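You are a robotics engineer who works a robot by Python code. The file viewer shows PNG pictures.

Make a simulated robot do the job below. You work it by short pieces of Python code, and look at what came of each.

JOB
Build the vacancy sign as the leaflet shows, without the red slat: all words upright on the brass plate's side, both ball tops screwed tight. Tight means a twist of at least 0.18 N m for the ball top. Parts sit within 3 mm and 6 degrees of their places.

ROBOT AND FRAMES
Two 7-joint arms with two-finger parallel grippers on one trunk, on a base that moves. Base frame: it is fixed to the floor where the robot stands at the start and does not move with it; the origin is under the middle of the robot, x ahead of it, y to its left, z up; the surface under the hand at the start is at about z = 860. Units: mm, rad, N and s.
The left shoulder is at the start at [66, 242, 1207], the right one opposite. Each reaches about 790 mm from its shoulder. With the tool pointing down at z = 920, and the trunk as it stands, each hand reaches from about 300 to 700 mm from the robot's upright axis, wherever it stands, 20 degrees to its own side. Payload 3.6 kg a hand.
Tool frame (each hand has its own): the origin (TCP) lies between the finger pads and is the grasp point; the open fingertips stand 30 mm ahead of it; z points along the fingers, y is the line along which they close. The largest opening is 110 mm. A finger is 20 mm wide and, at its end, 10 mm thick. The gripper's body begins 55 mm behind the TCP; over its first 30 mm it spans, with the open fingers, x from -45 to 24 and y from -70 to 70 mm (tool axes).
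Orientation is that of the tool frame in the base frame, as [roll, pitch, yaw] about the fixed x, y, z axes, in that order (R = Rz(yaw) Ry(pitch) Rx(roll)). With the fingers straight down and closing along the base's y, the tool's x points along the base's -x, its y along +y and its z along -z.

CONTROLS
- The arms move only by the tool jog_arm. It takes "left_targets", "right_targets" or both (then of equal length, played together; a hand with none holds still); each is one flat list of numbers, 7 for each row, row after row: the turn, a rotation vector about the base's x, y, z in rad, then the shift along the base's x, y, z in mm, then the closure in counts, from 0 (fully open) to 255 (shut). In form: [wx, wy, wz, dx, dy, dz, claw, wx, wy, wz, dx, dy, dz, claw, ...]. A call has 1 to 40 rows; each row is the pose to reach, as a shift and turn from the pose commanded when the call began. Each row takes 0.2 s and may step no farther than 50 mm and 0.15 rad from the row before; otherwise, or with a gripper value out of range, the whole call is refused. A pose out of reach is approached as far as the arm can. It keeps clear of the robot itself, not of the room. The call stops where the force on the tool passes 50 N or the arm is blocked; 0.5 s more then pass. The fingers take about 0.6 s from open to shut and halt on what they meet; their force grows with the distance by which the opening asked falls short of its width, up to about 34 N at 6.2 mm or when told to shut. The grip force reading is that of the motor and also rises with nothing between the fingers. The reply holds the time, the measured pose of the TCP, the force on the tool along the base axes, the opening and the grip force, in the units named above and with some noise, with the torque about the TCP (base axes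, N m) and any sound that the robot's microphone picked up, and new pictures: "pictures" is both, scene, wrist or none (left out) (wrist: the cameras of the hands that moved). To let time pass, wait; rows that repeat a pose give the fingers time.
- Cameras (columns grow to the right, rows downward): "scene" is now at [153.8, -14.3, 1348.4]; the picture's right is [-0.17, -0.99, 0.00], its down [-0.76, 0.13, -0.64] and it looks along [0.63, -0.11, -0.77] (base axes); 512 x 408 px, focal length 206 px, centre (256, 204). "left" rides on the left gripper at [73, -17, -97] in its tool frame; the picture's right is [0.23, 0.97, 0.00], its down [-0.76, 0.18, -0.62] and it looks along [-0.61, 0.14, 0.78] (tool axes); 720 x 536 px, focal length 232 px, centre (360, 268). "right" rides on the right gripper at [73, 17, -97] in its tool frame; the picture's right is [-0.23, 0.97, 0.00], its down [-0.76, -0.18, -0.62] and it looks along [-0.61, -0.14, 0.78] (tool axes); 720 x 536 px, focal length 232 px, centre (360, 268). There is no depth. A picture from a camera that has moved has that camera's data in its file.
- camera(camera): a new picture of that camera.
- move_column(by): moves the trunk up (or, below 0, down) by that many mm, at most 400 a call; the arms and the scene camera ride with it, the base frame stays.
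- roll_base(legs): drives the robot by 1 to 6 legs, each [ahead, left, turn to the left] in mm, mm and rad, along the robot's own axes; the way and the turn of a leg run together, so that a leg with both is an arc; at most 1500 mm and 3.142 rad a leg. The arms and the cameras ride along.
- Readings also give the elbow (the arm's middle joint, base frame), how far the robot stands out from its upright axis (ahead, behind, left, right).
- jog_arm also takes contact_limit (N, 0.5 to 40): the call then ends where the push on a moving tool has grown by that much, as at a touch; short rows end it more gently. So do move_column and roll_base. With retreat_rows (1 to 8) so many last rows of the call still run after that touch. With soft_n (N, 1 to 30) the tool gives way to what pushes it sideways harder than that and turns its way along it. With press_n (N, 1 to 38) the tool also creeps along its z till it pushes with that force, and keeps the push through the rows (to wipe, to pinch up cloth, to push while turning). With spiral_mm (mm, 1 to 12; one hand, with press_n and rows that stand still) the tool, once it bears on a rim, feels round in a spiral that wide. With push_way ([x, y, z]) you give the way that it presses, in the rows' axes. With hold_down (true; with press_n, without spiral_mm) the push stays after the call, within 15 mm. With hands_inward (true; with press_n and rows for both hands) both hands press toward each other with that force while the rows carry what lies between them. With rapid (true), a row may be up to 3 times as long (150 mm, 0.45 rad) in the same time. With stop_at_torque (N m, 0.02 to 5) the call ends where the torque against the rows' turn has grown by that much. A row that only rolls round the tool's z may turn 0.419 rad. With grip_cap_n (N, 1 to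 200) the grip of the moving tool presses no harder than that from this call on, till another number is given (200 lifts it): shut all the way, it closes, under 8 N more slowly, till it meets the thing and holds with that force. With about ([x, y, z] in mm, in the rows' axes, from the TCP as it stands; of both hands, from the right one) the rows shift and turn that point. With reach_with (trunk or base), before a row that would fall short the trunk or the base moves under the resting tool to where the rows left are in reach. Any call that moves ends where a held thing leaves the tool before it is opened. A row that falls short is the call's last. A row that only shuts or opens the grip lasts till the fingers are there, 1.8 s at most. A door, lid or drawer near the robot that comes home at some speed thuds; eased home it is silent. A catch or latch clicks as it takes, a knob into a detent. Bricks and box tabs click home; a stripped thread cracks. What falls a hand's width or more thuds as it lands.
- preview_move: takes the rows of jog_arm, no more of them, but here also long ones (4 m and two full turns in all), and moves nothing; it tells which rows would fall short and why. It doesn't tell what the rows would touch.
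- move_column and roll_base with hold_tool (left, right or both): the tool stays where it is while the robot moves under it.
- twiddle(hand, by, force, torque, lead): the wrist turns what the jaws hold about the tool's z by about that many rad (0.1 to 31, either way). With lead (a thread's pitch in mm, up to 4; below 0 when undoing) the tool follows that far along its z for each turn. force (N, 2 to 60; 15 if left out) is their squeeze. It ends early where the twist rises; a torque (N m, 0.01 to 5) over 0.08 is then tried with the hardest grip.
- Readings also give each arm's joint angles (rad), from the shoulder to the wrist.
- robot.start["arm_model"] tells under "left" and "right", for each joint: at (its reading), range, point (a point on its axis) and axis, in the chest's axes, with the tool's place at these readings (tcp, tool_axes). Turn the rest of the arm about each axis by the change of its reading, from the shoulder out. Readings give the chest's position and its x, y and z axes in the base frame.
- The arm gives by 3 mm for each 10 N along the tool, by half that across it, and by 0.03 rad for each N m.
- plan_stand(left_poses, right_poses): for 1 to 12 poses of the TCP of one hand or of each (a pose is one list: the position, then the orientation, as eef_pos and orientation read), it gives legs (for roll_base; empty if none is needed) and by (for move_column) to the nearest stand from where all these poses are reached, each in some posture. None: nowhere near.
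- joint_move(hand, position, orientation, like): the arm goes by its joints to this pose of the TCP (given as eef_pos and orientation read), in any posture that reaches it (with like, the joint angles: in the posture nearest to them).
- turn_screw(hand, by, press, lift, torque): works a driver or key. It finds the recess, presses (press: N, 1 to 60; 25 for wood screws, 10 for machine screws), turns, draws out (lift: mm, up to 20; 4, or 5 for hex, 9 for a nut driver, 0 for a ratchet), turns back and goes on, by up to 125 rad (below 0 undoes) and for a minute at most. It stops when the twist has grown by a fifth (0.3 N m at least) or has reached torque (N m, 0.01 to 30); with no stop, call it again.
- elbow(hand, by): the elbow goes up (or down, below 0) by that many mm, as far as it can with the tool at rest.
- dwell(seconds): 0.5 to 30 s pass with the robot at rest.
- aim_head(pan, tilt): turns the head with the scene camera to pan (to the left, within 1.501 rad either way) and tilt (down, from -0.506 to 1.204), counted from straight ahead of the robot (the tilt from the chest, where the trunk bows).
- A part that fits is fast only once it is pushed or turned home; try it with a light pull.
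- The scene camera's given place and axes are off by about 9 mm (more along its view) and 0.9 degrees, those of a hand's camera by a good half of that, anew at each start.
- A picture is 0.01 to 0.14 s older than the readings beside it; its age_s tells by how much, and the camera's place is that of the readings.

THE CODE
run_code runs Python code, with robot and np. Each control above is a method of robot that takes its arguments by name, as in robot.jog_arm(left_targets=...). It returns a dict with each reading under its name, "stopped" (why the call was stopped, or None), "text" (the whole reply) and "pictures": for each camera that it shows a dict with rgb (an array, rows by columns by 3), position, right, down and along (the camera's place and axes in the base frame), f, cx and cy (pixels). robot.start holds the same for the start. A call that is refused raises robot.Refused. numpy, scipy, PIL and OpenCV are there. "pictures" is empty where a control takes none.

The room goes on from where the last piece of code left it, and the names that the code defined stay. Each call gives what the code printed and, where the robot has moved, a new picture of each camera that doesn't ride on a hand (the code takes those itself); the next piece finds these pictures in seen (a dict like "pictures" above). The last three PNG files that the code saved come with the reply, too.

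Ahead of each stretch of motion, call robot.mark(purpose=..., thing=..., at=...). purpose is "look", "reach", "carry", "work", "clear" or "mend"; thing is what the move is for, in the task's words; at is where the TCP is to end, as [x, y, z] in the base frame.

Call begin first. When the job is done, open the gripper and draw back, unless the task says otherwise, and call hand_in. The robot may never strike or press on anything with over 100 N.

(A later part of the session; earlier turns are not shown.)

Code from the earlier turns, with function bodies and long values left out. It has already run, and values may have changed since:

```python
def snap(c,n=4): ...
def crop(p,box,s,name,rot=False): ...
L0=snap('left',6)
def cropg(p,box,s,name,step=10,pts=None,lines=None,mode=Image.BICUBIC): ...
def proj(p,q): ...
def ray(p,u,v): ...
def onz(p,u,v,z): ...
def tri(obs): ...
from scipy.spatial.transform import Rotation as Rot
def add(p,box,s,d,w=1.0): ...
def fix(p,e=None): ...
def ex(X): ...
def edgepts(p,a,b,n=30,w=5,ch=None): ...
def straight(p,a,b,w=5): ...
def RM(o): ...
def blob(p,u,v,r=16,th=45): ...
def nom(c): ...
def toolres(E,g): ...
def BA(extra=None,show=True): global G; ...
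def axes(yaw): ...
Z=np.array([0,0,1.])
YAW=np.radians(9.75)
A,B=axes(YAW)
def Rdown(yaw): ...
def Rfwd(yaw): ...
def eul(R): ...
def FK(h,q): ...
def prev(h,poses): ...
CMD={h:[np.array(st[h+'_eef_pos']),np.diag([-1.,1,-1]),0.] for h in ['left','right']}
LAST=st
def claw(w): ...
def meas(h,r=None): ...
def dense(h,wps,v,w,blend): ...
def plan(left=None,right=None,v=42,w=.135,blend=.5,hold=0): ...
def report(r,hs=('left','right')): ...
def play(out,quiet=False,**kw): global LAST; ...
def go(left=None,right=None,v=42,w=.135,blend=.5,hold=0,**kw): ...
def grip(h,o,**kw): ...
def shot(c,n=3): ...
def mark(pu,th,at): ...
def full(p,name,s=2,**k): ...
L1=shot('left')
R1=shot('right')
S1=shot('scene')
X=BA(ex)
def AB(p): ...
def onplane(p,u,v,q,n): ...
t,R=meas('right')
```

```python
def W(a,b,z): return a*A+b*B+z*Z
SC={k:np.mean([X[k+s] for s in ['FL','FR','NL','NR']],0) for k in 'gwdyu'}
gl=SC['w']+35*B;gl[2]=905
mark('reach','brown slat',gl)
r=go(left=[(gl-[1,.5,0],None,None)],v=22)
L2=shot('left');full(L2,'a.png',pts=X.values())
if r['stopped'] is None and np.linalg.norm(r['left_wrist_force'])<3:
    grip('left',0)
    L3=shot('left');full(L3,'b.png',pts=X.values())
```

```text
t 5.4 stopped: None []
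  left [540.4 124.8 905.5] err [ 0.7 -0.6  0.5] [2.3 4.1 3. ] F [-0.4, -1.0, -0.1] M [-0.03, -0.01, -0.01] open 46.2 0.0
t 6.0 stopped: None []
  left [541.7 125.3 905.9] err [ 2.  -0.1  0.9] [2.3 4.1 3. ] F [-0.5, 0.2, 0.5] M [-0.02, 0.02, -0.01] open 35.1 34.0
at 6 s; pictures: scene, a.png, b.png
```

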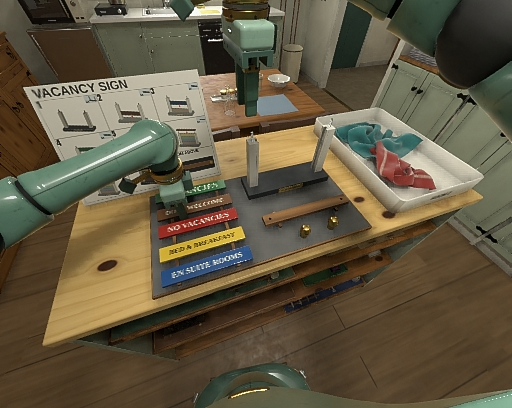

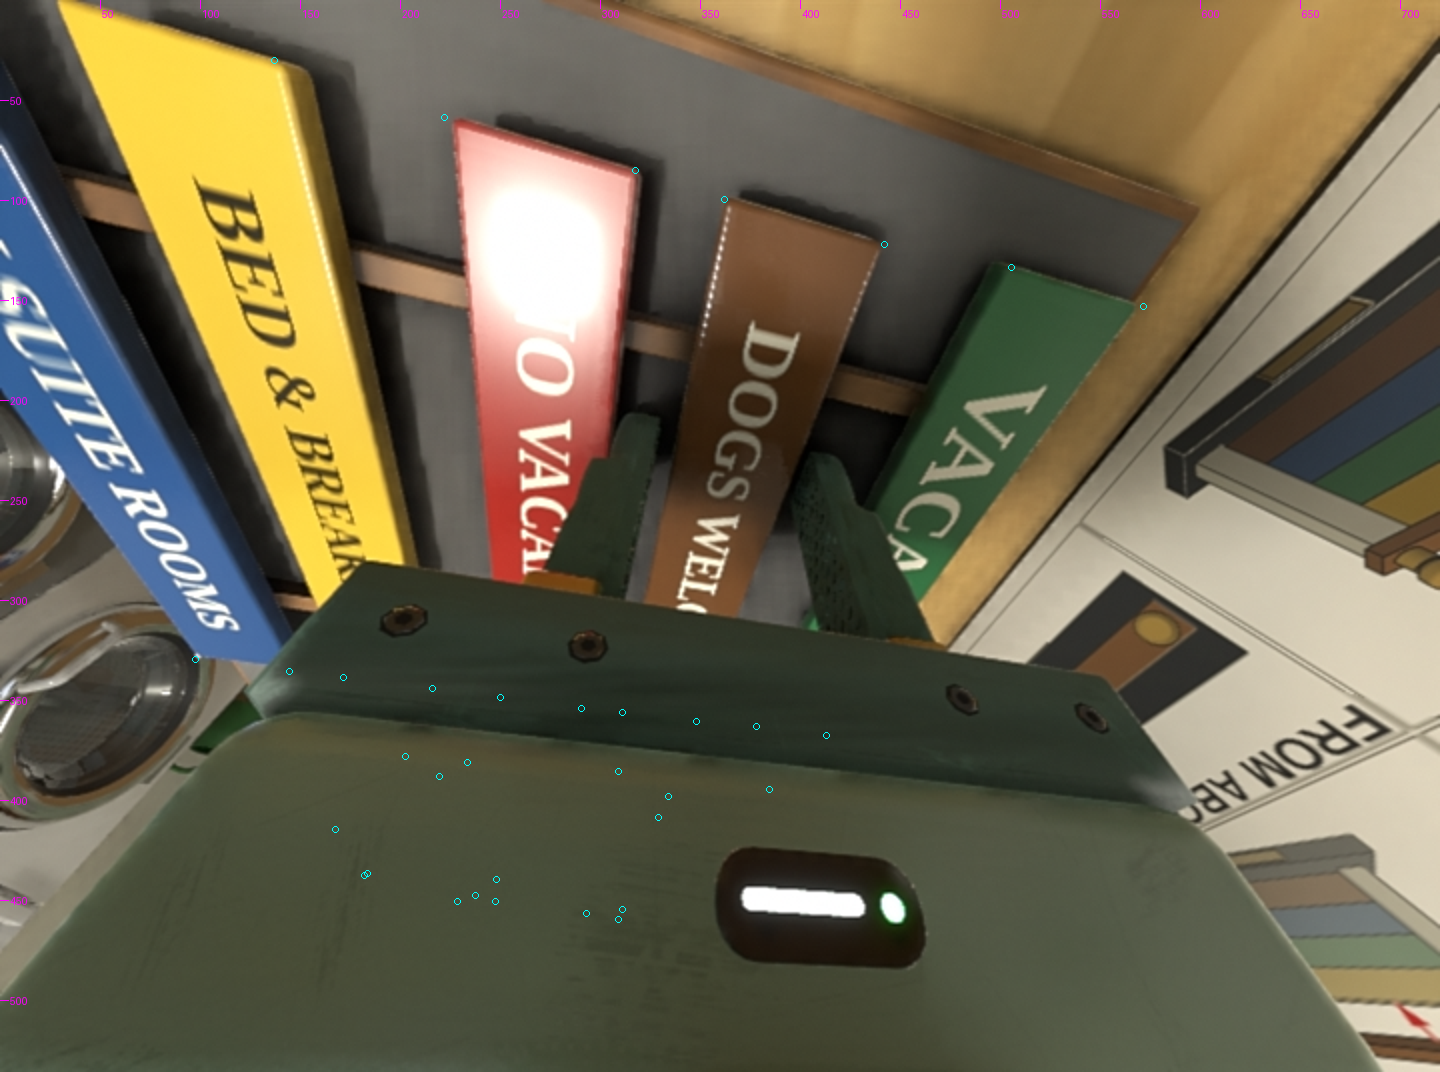

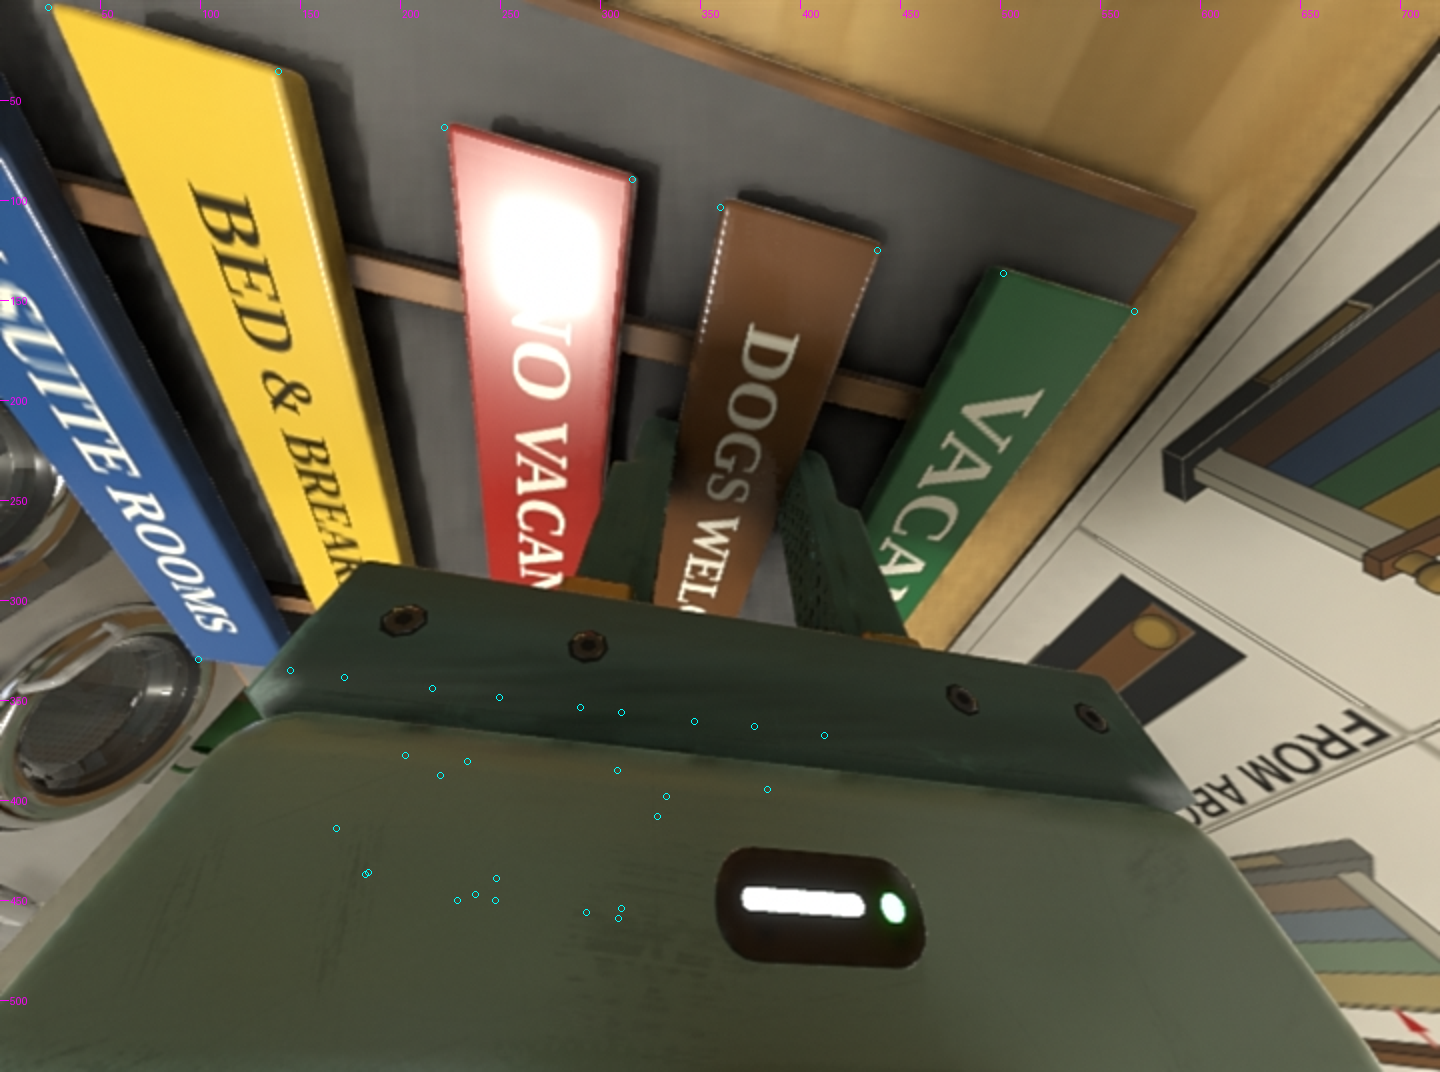

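```python
H=W(541,-118.5,1095)
HL=H+35*B-22.5*A
mark('carry','brown slat',HL)
p=CMD['left'][0]
Rmid=lambda f: Rot.from_rotvec(-B*f*np.pi/2).as_matrix()@Rdown(YAW)
print(np.abs(Rmid(1)-Rfwd(YAW)).max())
r=go(left=[(p+60*Z,None,None),(HL+55*B-12*Z,Rmid(.92),None),(HL,Rfwd(YAW),None)])
L4=shot('left');R4=shot('right');S4=shot('scene')
def box(c,R,hs):
    import itertools
    V={s:c+R@(np.array(s)*hs) for s in itertools.product([-1,1],repeat=3)}
    return [(V[a],V[b]) for a in V for b in V if a<b and sum(x!=y for x,y in zip(a,b))==1]
t,R=meas('left');ls=box(t+R@[-35,0,22.5],R,[100,18,3])
full(L4,'a.png',lines=ls,pts=X.values());full(R4,'b.png',lines=ls);full(S4,'c.png')
```

```text
3.3306690738754696e-16
t 9.6 stopped: None []
  left [ 526.4    5.3 1095.1] err [ 1.2 -0.2  0.1] [-0.9 -1.  -4. ] F [-0.7, 0.3, -0.3] M [0.0, 0.0, -0.01] open 35.1 34.1
at 10 s; pictures: scene, a.png, b.png, c.png
```

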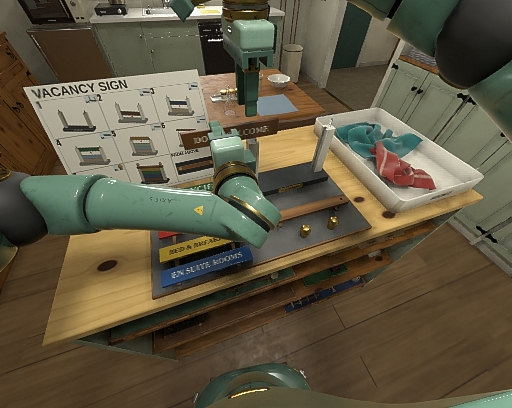

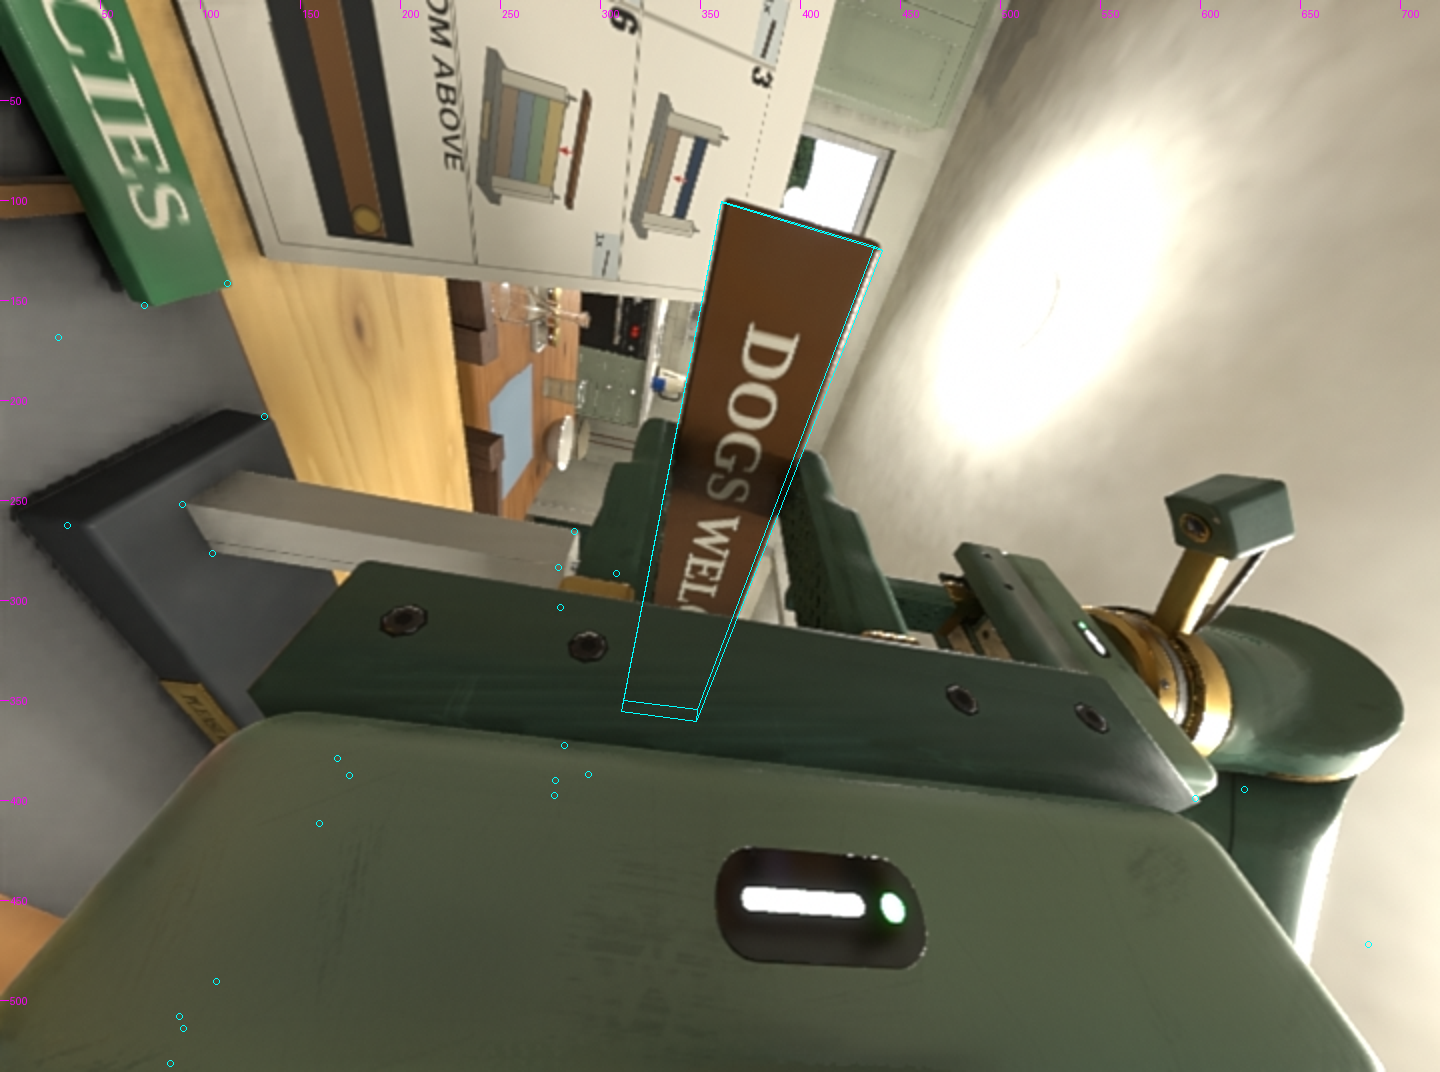

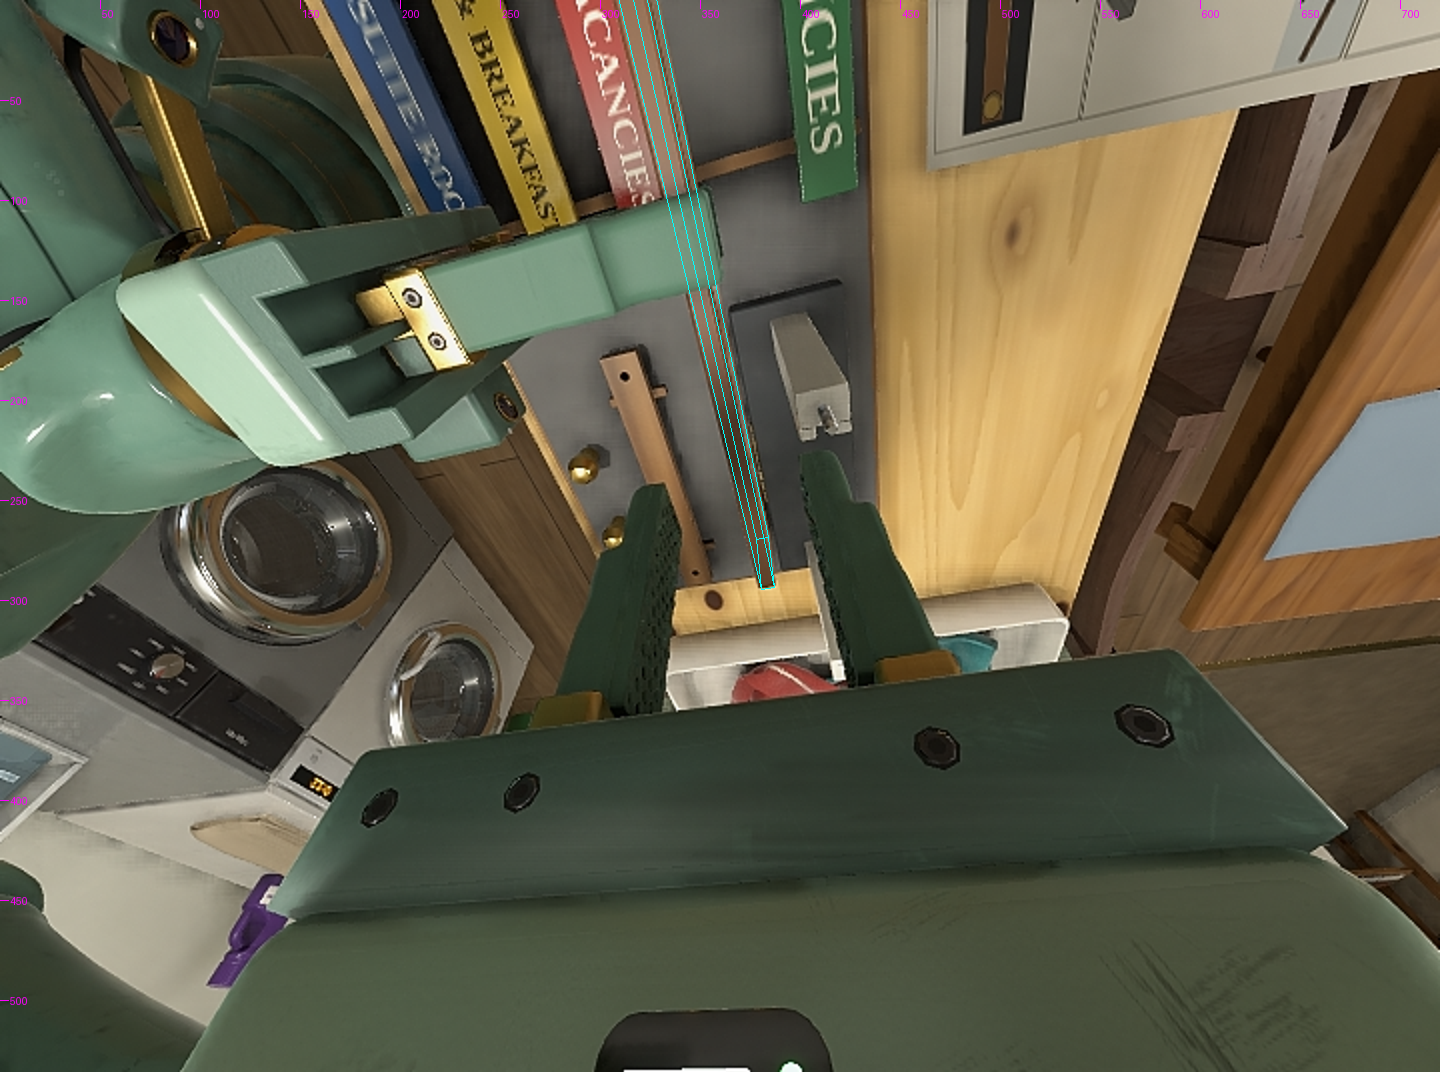

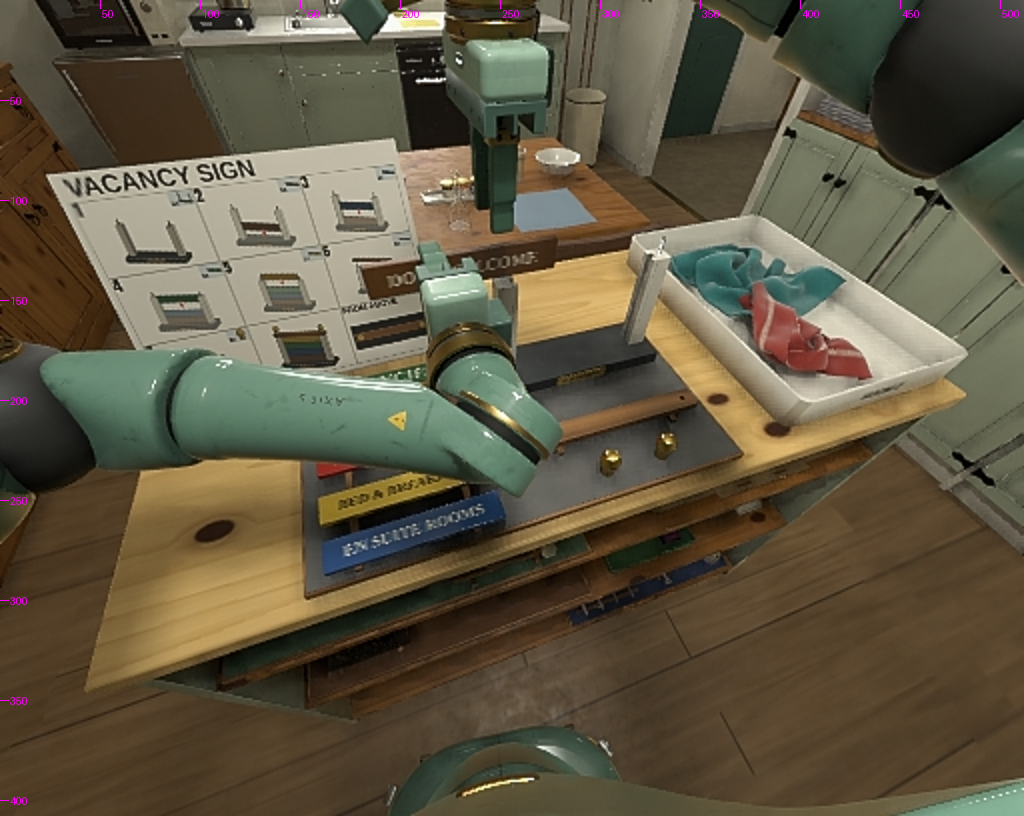

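```python
def toolcam(p):
    q=fix(nom(p['cam']));q['rgb']=p['rgb'];return q
cropg(fix(R4),(335,130,415,305),7,'a.png',pts=[a for a,b in ls]+[ls[-1][1]])
cropg(fix(S4),(170,105,290,160),11,'b.png',pts=[a for a,b in ls]+[ls[-1][1]])
cropg(fix(R4),(290,0,370,110),9,'c.png')
```

```text
at 10 s; pictures: a.png, b.png, c.png
```

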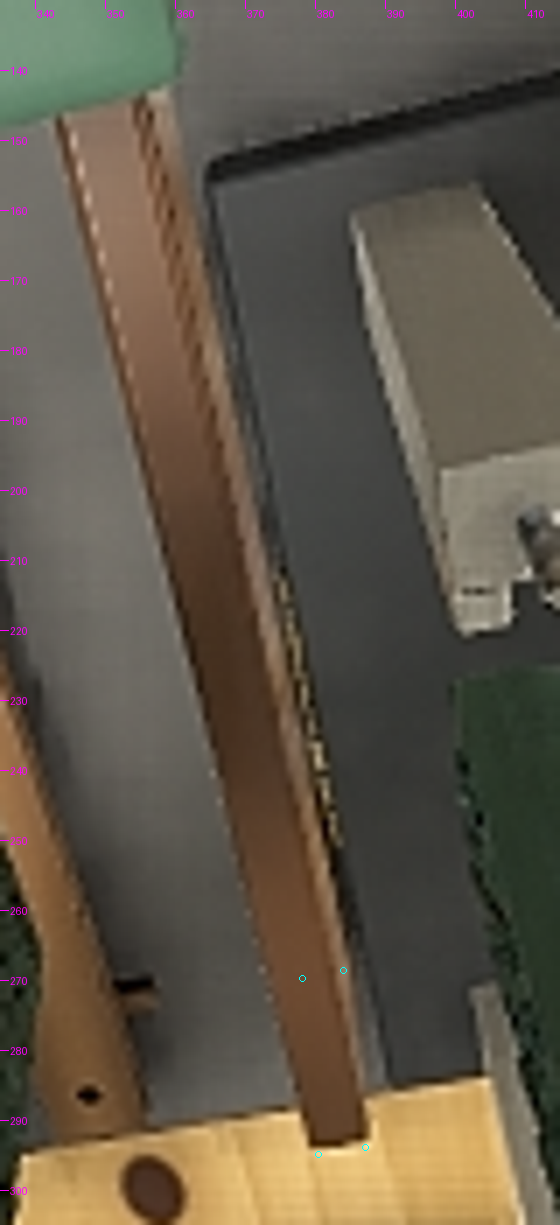

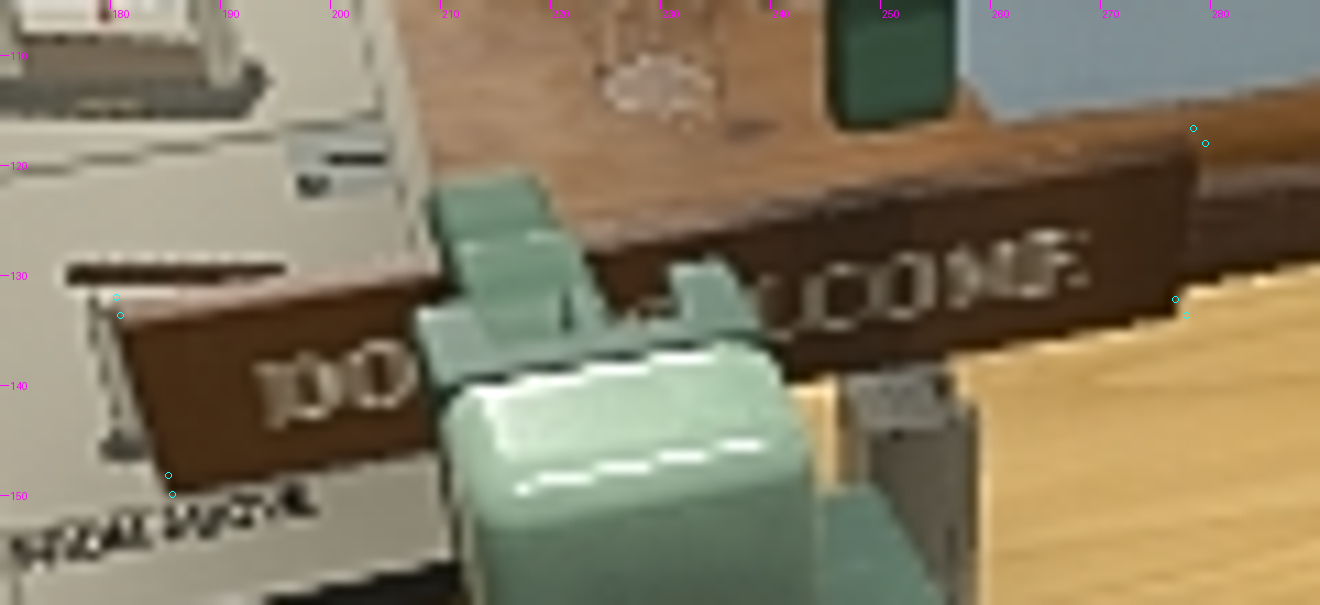

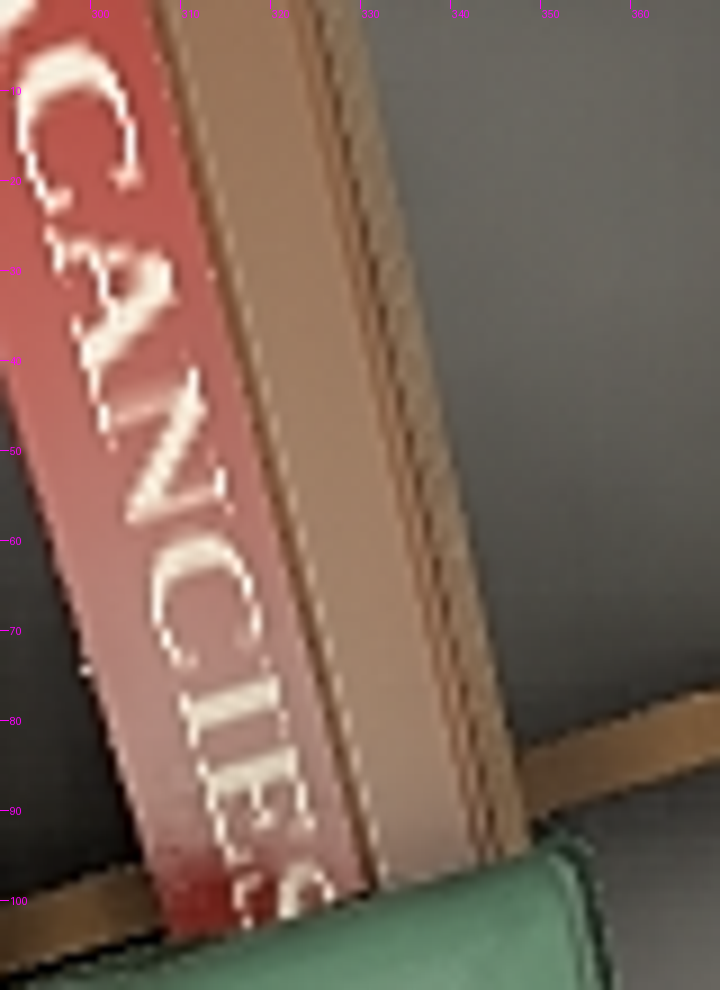

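```python
q=toolcam(R4)
for (a,b) in [((290+152/9,0),(290+318/9,0)),((290+365/9,895/9),(290+490/9,862/9)),((335+54/7,130+118/7),(335+143/7,130+100/7)),((335+308/7,130+1148/7),(335+368/7,130+1141/7))]:
    print(onz(q,*a,57),onz(q,*b,57))
print(onz(q,290+355/9,0,93),onz(q,290+532/9,850/9,93),onz(q,335+167/7,130+95/7,93))
print(AB(meas('right')[0]),AB(meas('left')[0]),LAST['left_joint angles'],LAST['left_elbow'])
```

```text
[109.138  -2.727  57.   ] [107.372   4.777  57.   ]
[74.749 -3.34  57.   ] [74.582  3.923 57.   ]
[52.46  -3.254 57.   ] [52.09   4.056 57.   ]
[-66.392  -4.025  57.   ] [-66.865   3.459  57.   ]
[114.527   4.802  93.   ] [74.079  4.676 93.   ] [45.92   4.258 93.   ]
[ 541.5 -147.9 1170.1] [ 519.7  -83.9 1095.1] [1.459, 0.148, -1.709, 1.899, 0.757, -2.529, 1.098] [368.1, 263.0, 1128.9]
at 10 s; pictures: none, as the robot has not moved
```

```python
HR=W(541,-149,1119)
mark('reach','brown slat',HR)
go(right=[(HR,None,20)],v=25)
grip('right',0);report(LAST,['left'])
R5=shot('right');L5=shot('left');S5=shot('scene')
if 4<LAST['right_opening']<10:
    mark('clear','brown slat',HL)
    grip('left',47);report(LAST,['right'])
R6=shot('right');L6=shot('left');S6=shot('scene')
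full(R6,'a.png');full(L6,'b.png')
```

```text
t 10.7 stopped: None []
  right [ 558.1  -55.1 1119.1] err [-0.3  0.1  0.1] [2.9 1.1 3. ] F [0.4, 0.6, 0.3] M [0.01, 0.04, -0.01] open 20.0 0.1
t 11.5 stopped: None []
  right [ 558.6  -54.9 1119.3] err [0.2 0.3 0.3] [ 1.1 -0.4 -3. ] F [0.4, -0.1, -0.3] M [0.0, -0.01, -0.14] open 6.8 34.4
t 11.5 stopped: None []
  left [ 527.     4.5 1096.2] err [ 1.8 -1.   1.2] [-2.  -0.1 -2. ] F [-0.4, 0.1, -1.3] M [0.02, 0.04, 0.14] open 35.1 34.1
t 12.1 stopped: None []
  left [ 526.7    4.6 1096.7] err [ 1.5 -0.9  1.7] [-1.7  4.  -2. ] F [-0.8, -0.2, 0.7] M [0.01, 0.03, 0.01] open 46.7 0.0
t 12.1 stopped: None []
  right [ 558.2  -54.7 1119. ] err [-0.2  0.5  0. ] [0.7 1.7 2. ] F [0.4, -0.3, 0.7] M [-0.04, 0.0, -0.01] open 6.8 34.1
at 12 s; pictures: scene, a.png, b.png
```

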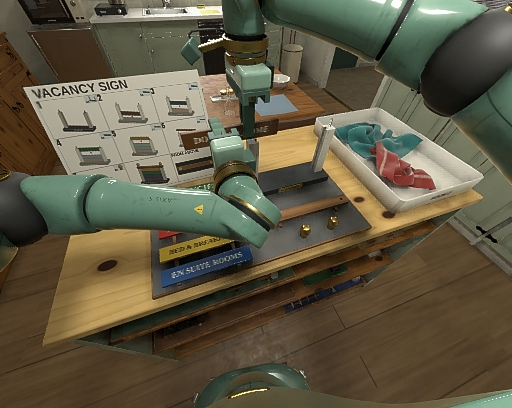

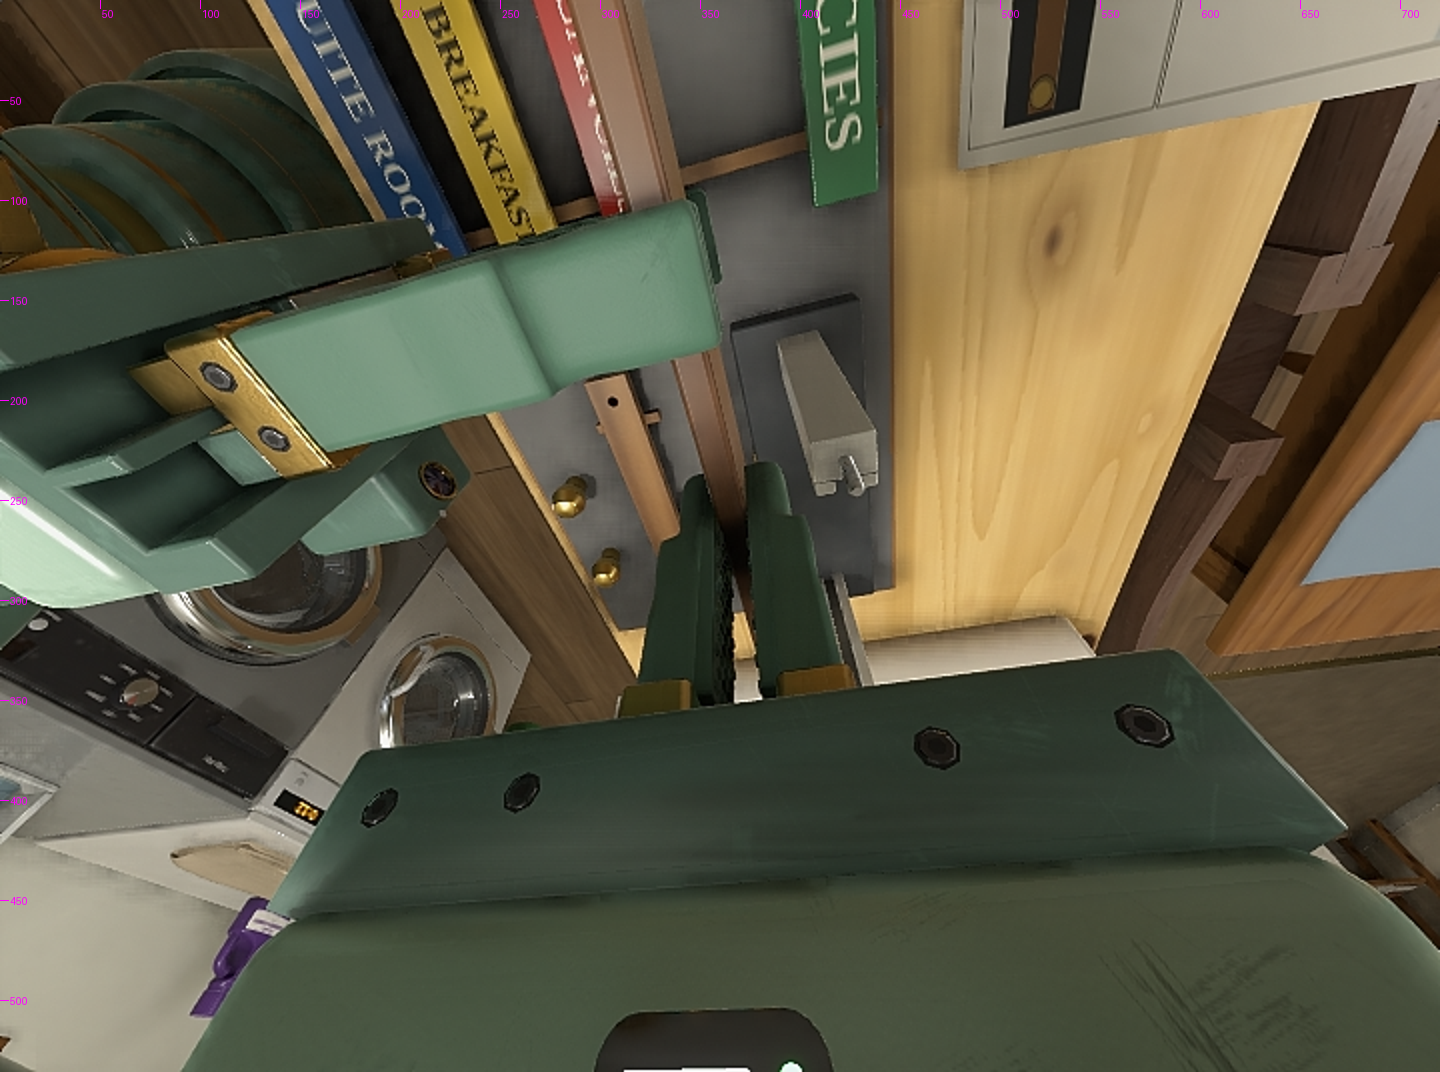

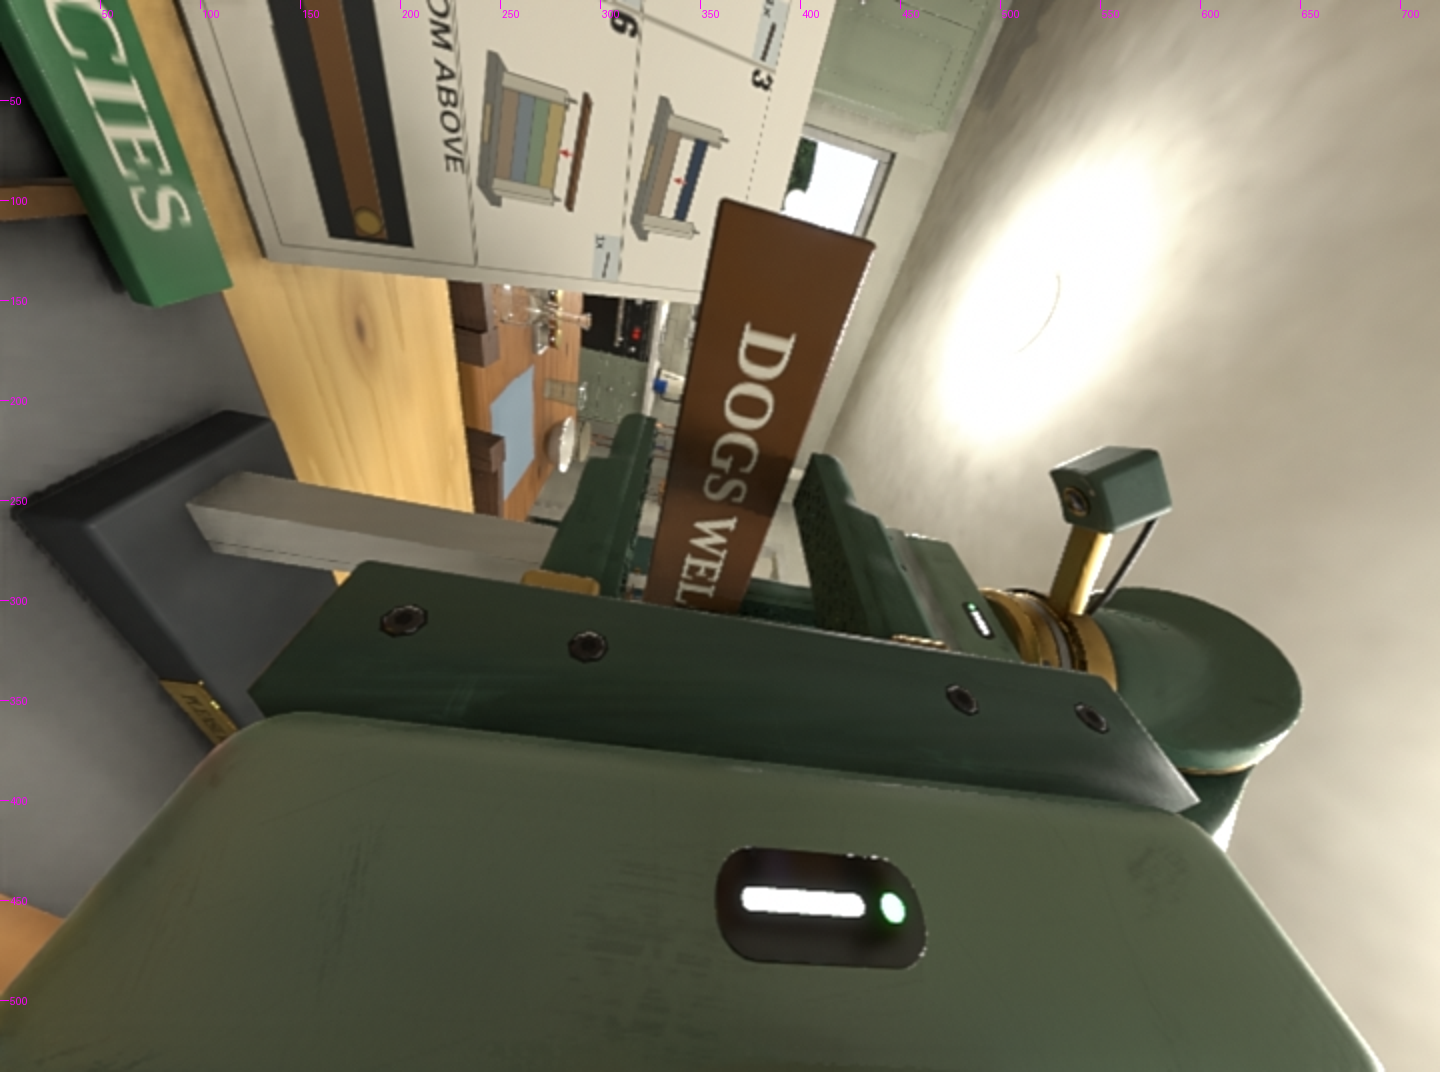

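```python
PRE=W(581.8,-312.5,1088)
LV=W(458,-80,1067)
mark('carry','brown slat',PRE)
go(left=[(HL-25*A,None,None),(LV,Rmid(.78),46)],right=[(HR+38*A-5*B,None,None),(W(581.8,-312.5,1117),None,None),(PRE,None,None)],v=32,blend=.35,hold=1)
R7=shot('right');L7=shot('left');S7=shot('scene')
full(R7,'a.png',pts=X.values());full(L7,'b.png',pts=X.values());cropg(fix(S7),(230,90,350,200),11,'c.png')
```

```text
t 14.6 stopped: None []
  left [ 465.8   -1.3 1067.5] err [ 0.9 -0.   0.5] [-0.9 -0.5  0. ] F [0.4, -0.5, 0.0] M [0.0, -0.04, 0.02] open 46.7 0.1
  right [ 625.  -210.9 1088.6] err [-1.3 -1.4  0.6] [1.7 1.9 2. ] F [0.0, 0.5, 0.8] M [-0.02, -0.01, 0.0] open 6.8 34.2
at 15 s; pictures: scene, a.png, b.png, c.png
```

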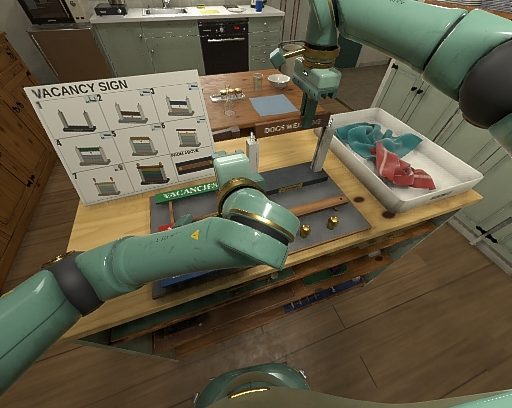

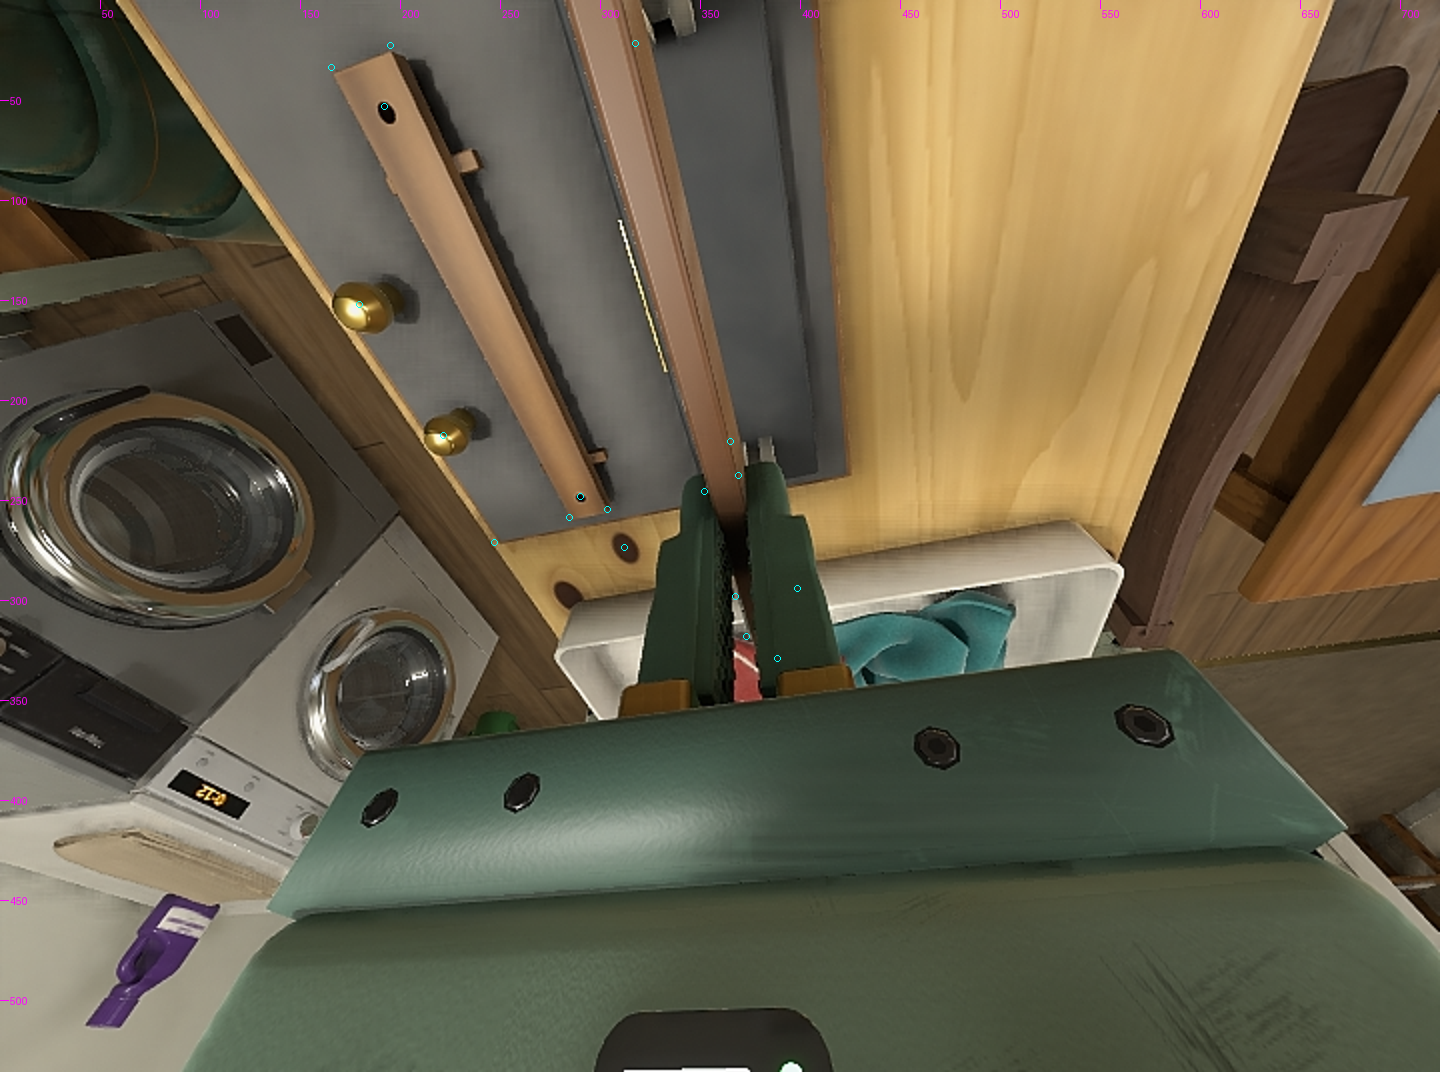

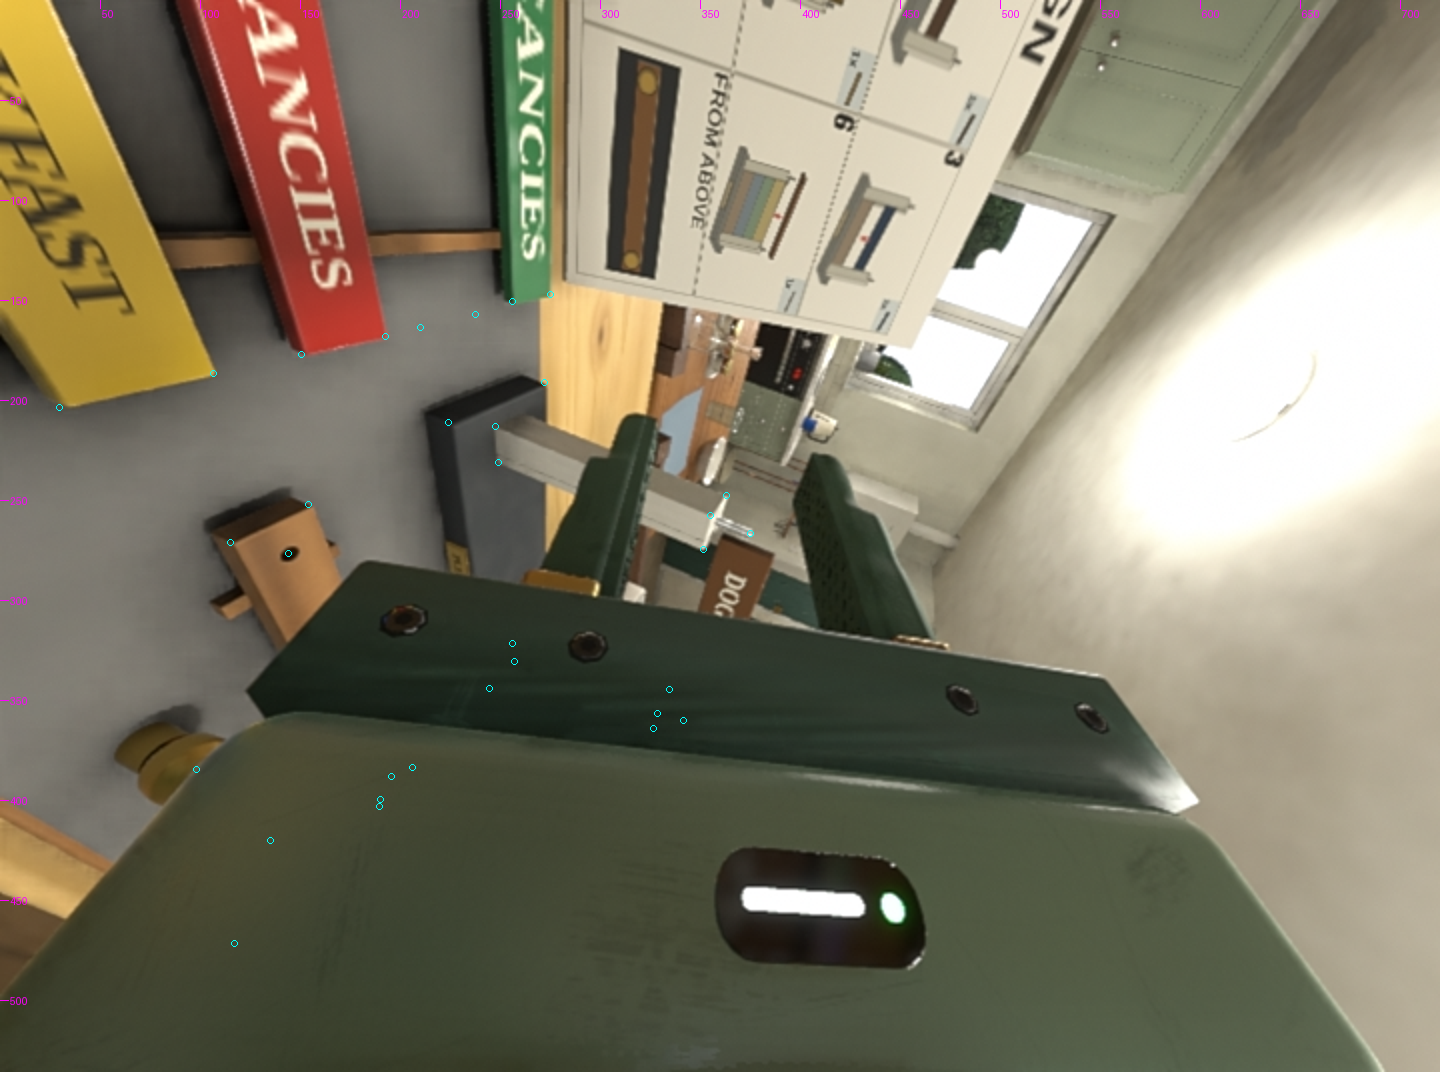

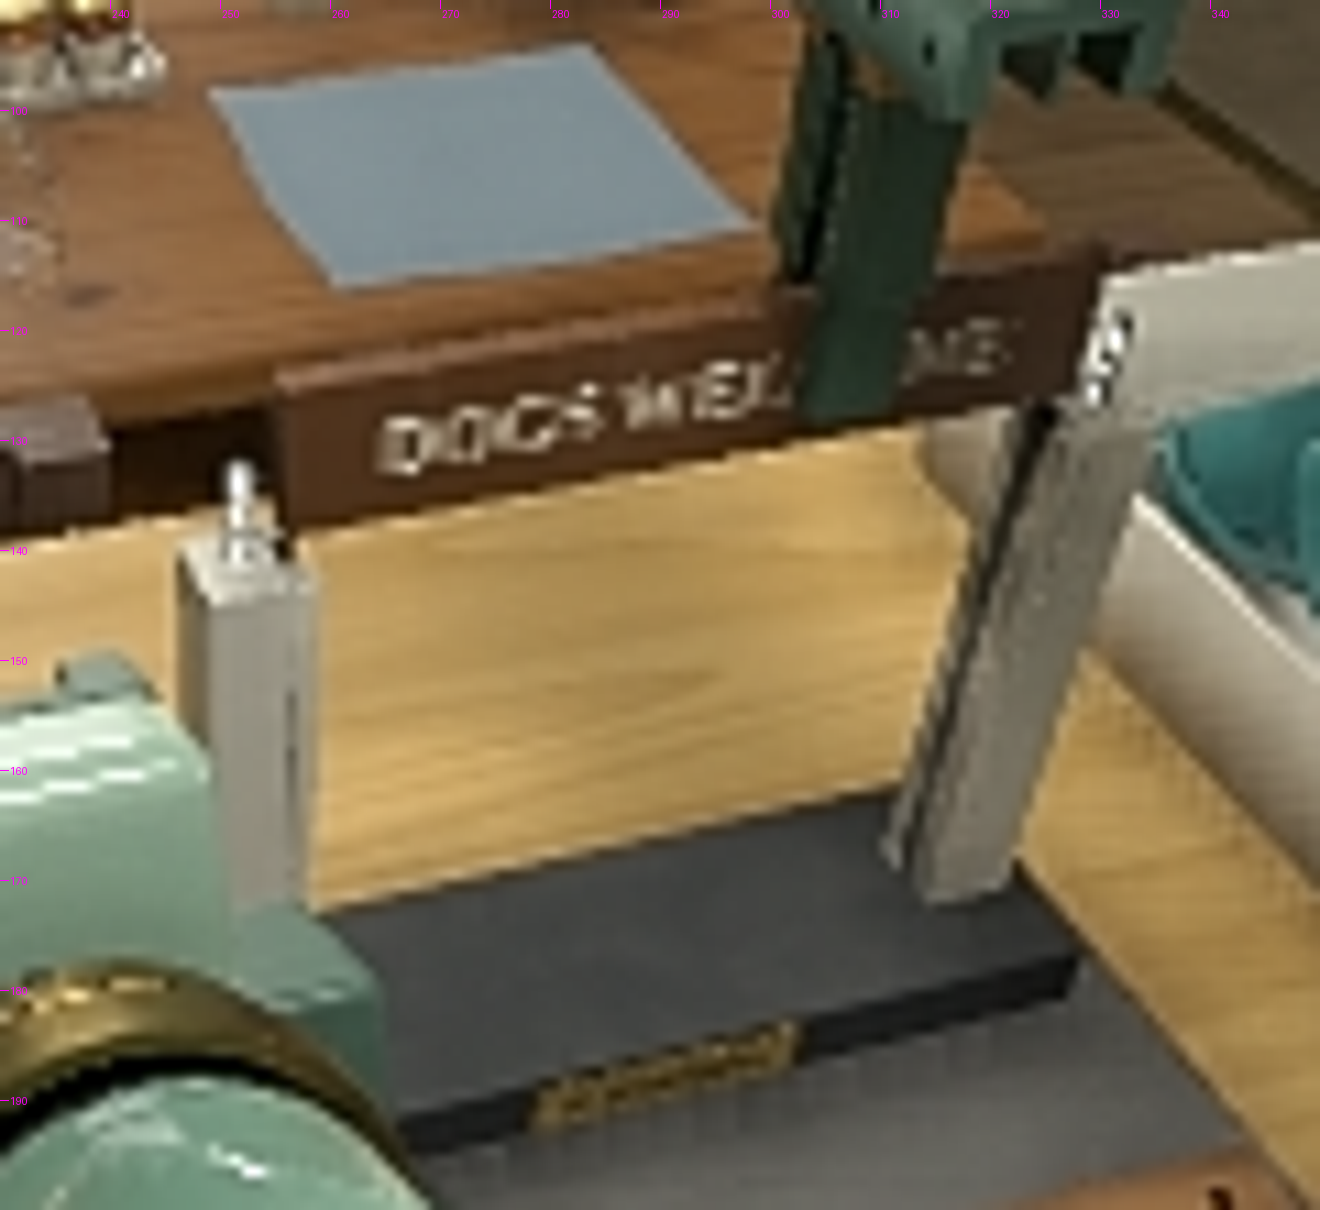

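```python
cropg(L7,(335,230,405,315),14,'a.png',step=5)
cropg(R7,(275,0,395,50),12,'b.png',step=5)
cropg(R7,(340,200,430,260),14,'c.png',step=5)
```

```text
at 15 s; pictures: a.png, b.png, c.png
```

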